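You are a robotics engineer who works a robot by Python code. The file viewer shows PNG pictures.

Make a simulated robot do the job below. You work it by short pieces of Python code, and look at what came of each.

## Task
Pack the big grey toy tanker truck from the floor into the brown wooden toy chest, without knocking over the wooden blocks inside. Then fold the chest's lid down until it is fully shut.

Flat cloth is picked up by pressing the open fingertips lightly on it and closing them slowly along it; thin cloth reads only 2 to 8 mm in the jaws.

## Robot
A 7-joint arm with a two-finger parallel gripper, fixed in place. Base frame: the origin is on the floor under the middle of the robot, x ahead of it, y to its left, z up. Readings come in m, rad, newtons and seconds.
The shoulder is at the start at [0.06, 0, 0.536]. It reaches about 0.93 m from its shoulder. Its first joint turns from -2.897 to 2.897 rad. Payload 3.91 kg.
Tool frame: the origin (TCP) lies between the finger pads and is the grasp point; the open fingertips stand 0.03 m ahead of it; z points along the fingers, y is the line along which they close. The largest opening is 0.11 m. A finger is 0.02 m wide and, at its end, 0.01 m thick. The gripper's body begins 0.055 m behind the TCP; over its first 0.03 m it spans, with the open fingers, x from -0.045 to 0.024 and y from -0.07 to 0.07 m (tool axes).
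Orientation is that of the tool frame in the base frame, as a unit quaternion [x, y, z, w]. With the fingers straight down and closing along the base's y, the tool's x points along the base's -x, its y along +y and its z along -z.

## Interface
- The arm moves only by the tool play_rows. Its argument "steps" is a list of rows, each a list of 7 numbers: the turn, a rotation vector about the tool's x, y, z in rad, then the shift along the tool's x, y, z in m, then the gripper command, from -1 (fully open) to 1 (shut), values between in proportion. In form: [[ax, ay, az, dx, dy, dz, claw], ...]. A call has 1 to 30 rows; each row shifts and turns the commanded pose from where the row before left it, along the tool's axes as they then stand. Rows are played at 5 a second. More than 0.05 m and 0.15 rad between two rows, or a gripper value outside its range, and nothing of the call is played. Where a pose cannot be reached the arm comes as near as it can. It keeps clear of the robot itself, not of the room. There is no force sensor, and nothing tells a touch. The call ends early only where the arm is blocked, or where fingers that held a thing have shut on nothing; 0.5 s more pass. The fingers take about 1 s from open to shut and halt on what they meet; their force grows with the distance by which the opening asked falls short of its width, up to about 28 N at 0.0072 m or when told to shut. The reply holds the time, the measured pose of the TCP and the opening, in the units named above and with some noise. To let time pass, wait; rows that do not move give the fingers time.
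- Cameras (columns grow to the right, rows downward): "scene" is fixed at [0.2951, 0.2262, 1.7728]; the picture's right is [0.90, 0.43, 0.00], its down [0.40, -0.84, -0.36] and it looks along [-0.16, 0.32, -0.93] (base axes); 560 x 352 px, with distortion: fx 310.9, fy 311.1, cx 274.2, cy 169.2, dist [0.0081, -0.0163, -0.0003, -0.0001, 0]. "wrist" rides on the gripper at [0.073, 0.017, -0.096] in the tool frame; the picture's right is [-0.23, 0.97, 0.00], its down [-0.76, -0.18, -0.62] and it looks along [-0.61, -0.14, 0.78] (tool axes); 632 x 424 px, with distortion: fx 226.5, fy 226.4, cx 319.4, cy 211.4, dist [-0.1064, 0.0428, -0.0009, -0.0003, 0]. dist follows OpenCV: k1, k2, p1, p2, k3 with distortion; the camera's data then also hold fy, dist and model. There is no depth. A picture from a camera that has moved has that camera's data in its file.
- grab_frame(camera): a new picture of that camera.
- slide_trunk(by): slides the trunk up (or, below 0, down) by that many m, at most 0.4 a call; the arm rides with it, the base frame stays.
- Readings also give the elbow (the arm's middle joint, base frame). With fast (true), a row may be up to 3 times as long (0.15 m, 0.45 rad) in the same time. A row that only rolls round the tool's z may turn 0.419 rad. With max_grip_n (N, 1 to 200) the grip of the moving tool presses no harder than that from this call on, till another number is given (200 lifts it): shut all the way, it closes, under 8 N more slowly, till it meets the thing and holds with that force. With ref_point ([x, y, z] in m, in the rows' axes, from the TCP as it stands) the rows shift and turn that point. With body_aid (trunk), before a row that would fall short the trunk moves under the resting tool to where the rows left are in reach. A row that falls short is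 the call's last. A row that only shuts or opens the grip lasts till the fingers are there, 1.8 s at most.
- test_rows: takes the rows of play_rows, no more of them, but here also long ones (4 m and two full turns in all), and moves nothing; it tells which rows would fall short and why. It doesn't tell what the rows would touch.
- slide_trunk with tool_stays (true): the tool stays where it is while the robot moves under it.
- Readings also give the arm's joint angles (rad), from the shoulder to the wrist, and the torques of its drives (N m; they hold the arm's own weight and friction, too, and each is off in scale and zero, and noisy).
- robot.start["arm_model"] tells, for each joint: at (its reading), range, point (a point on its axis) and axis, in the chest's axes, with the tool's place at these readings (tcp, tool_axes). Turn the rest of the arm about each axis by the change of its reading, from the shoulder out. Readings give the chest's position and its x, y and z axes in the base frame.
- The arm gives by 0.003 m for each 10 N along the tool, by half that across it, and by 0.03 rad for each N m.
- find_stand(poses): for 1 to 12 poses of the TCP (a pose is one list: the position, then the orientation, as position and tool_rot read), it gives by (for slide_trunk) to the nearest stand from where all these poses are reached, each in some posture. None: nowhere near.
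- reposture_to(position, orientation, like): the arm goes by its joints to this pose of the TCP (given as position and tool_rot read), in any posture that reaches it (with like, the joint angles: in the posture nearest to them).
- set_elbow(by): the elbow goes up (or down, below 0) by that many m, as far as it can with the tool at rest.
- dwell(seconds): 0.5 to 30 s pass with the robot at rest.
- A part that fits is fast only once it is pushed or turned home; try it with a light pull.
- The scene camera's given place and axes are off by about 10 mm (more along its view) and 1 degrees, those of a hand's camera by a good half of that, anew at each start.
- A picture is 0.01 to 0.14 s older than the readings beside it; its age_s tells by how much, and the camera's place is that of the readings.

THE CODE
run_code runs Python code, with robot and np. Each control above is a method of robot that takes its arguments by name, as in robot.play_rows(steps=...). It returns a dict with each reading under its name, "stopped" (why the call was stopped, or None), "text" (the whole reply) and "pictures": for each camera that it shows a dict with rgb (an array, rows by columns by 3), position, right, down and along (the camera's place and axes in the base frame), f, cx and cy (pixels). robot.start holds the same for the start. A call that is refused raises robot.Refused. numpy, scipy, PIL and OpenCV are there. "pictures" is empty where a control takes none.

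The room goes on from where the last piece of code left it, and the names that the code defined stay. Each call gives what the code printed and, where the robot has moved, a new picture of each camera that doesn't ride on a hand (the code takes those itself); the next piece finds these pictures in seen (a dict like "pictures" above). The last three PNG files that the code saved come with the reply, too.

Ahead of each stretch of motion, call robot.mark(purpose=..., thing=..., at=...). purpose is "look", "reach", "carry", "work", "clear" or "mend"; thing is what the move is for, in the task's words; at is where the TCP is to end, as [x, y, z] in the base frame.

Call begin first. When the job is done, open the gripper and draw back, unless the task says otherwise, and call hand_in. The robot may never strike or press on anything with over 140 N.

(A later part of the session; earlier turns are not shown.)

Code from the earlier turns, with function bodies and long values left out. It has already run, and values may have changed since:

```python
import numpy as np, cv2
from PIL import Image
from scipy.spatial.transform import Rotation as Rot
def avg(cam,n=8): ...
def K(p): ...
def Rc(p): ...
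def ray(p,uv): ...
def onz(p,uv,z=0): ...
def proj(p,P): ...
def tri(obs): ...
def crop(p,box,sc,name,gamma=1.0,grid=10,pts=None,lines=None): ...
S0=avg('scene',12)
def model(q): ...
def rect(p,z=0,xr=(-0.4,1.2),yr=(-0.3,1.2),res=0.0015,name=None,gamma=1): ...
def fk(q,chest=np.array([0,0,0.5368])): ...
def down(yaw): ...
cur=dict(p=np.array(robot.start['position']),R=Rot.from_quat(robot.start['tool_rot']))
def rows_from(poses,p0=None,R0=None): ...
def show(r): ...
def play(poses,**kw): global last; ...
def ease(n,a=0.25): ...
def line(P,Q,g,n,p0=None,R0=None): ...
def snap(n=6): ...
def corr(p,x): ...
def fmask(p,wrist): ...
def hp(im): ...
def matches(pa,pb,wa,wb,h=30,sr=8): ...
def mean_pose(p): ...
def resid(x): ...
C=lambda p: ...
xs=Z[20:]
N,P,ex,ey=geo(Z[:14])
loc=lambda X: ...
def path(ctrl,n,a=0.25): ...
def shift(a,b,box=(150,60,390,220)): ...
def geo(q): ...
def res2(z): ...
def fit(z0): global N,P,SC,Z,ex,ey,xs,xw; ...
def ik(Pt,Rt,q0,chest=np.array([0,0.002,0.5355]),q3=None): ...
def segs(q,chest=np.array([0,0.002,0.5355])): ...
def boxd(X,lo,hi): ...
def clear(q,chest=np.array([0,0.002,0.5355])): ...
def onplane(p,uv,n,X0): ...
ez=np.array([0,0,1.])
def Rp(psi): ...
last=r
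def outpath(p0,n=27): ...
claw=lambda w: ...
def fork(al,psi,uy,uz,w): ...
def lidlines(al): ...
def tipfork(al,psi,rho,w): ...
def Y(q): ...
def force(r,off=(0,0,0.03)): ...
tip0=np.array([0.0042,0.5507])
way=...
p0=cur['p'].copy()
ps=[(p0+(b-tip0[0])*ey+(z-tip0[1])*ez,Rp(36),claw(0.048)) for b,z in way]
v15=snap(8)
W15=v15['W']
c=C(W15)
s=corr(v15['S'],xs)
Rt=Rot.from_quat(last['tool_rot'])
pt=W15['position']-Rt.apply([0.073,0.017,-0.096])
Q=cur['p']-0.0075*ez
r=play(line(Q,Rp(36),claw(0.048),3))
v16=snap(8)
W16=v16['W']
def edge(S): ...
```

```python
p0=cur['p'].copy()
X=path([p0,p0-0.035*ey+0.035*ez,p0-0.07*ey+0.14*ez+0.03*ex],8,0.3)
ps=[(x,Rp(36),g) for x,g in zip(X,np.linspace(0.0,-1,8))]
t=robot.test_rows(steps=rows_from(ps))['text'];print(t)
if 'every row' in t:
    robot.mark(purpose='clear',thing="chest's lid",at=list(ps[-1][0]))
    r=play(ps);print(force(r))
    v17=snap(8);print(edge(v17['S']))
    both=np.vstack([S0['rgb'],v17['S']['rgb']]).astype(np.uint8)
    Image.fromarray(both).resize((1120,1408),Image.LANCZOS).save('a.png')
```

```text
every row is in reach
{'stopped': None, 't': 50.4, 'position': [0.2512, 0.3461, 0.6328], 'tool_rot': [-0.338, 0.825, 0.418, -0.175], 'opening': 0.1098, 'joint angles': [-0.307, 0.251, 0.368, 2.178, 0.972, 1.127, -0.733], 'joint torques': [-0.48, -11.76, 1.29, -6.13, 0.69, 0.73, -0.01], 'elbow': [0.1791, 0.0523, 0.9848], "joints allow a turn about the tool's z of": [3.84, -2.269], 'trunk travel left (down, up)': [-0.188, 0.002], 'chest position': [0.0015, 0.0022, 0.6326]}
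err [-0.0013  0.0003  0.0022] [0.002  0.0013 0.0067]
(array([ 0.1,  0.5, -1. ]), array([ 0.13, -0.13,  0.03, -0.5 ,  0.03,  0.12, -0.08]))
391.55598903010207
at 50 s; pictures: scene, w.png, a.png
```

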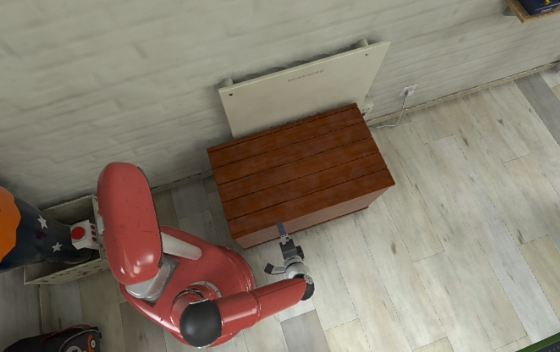

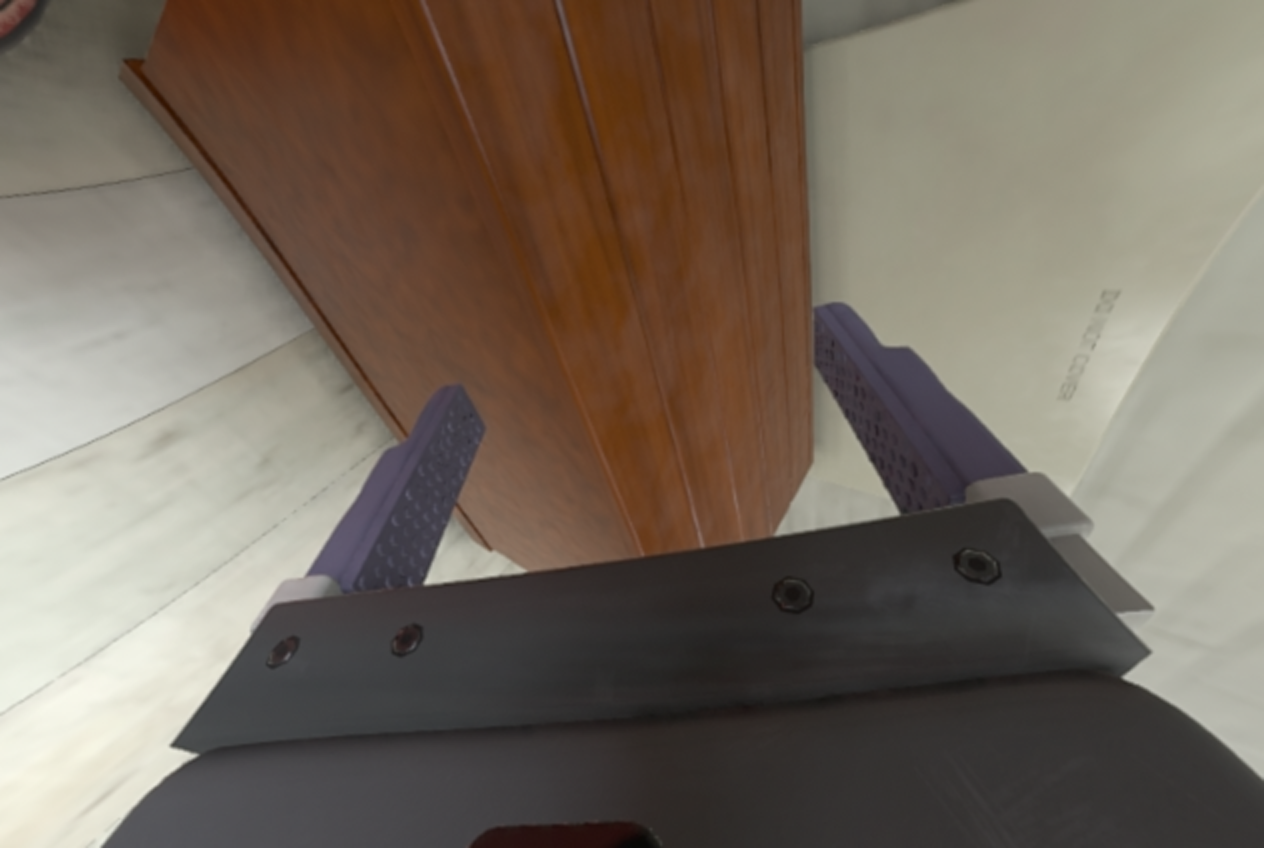

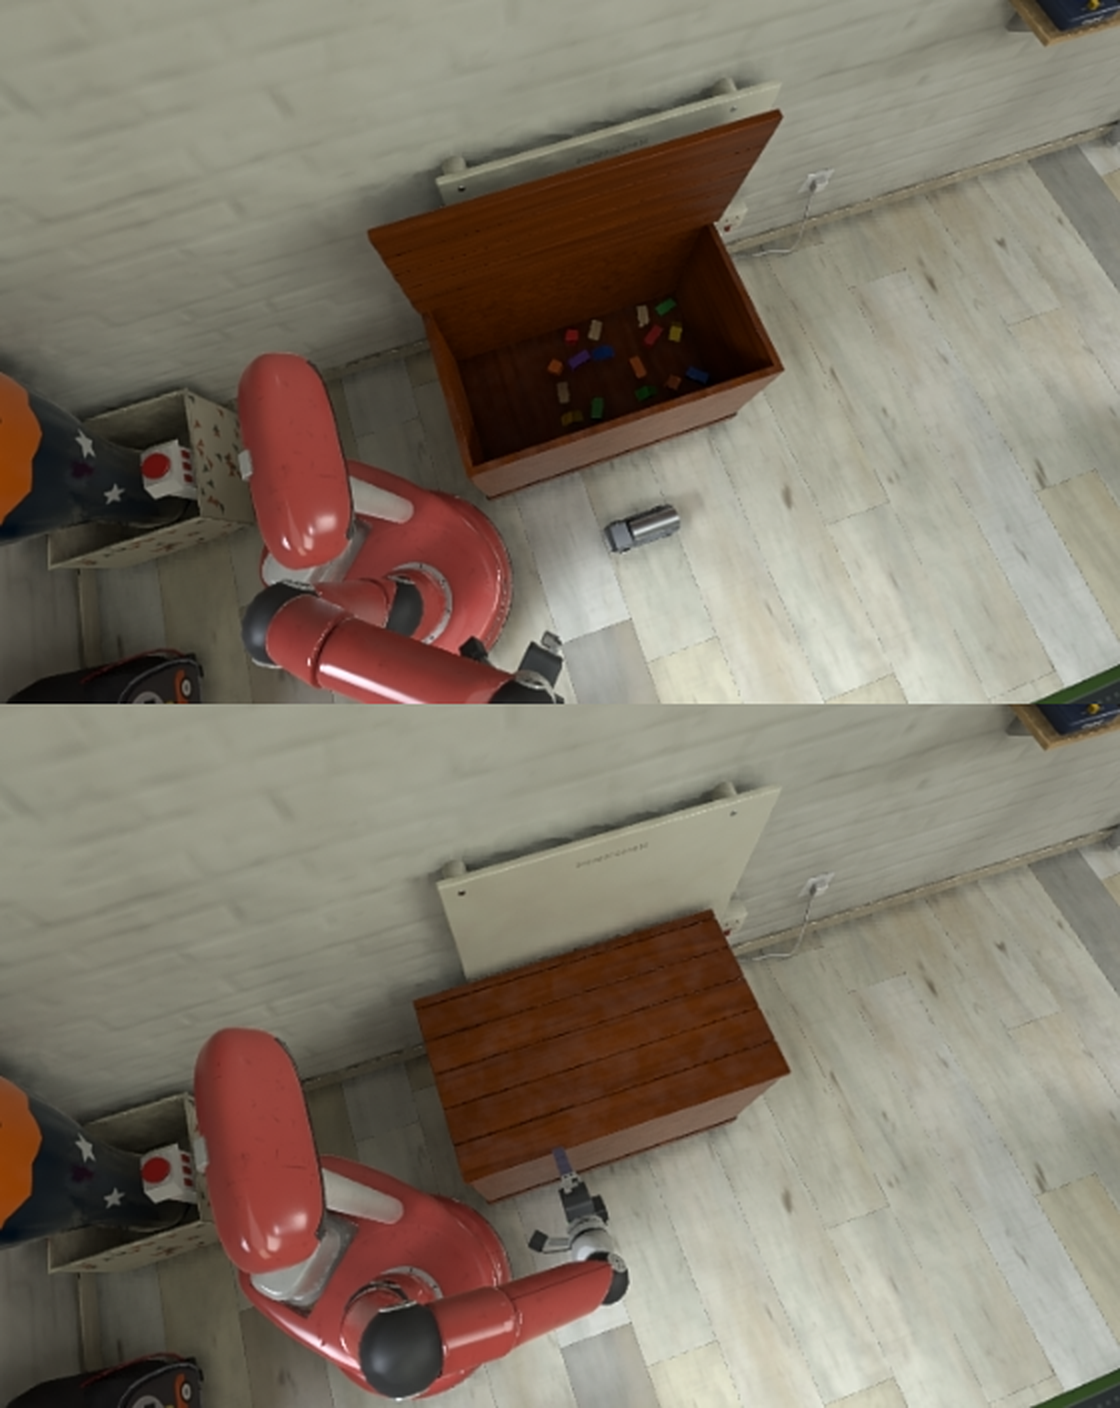

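Request:
hand_in()

```text
Handed in.
```

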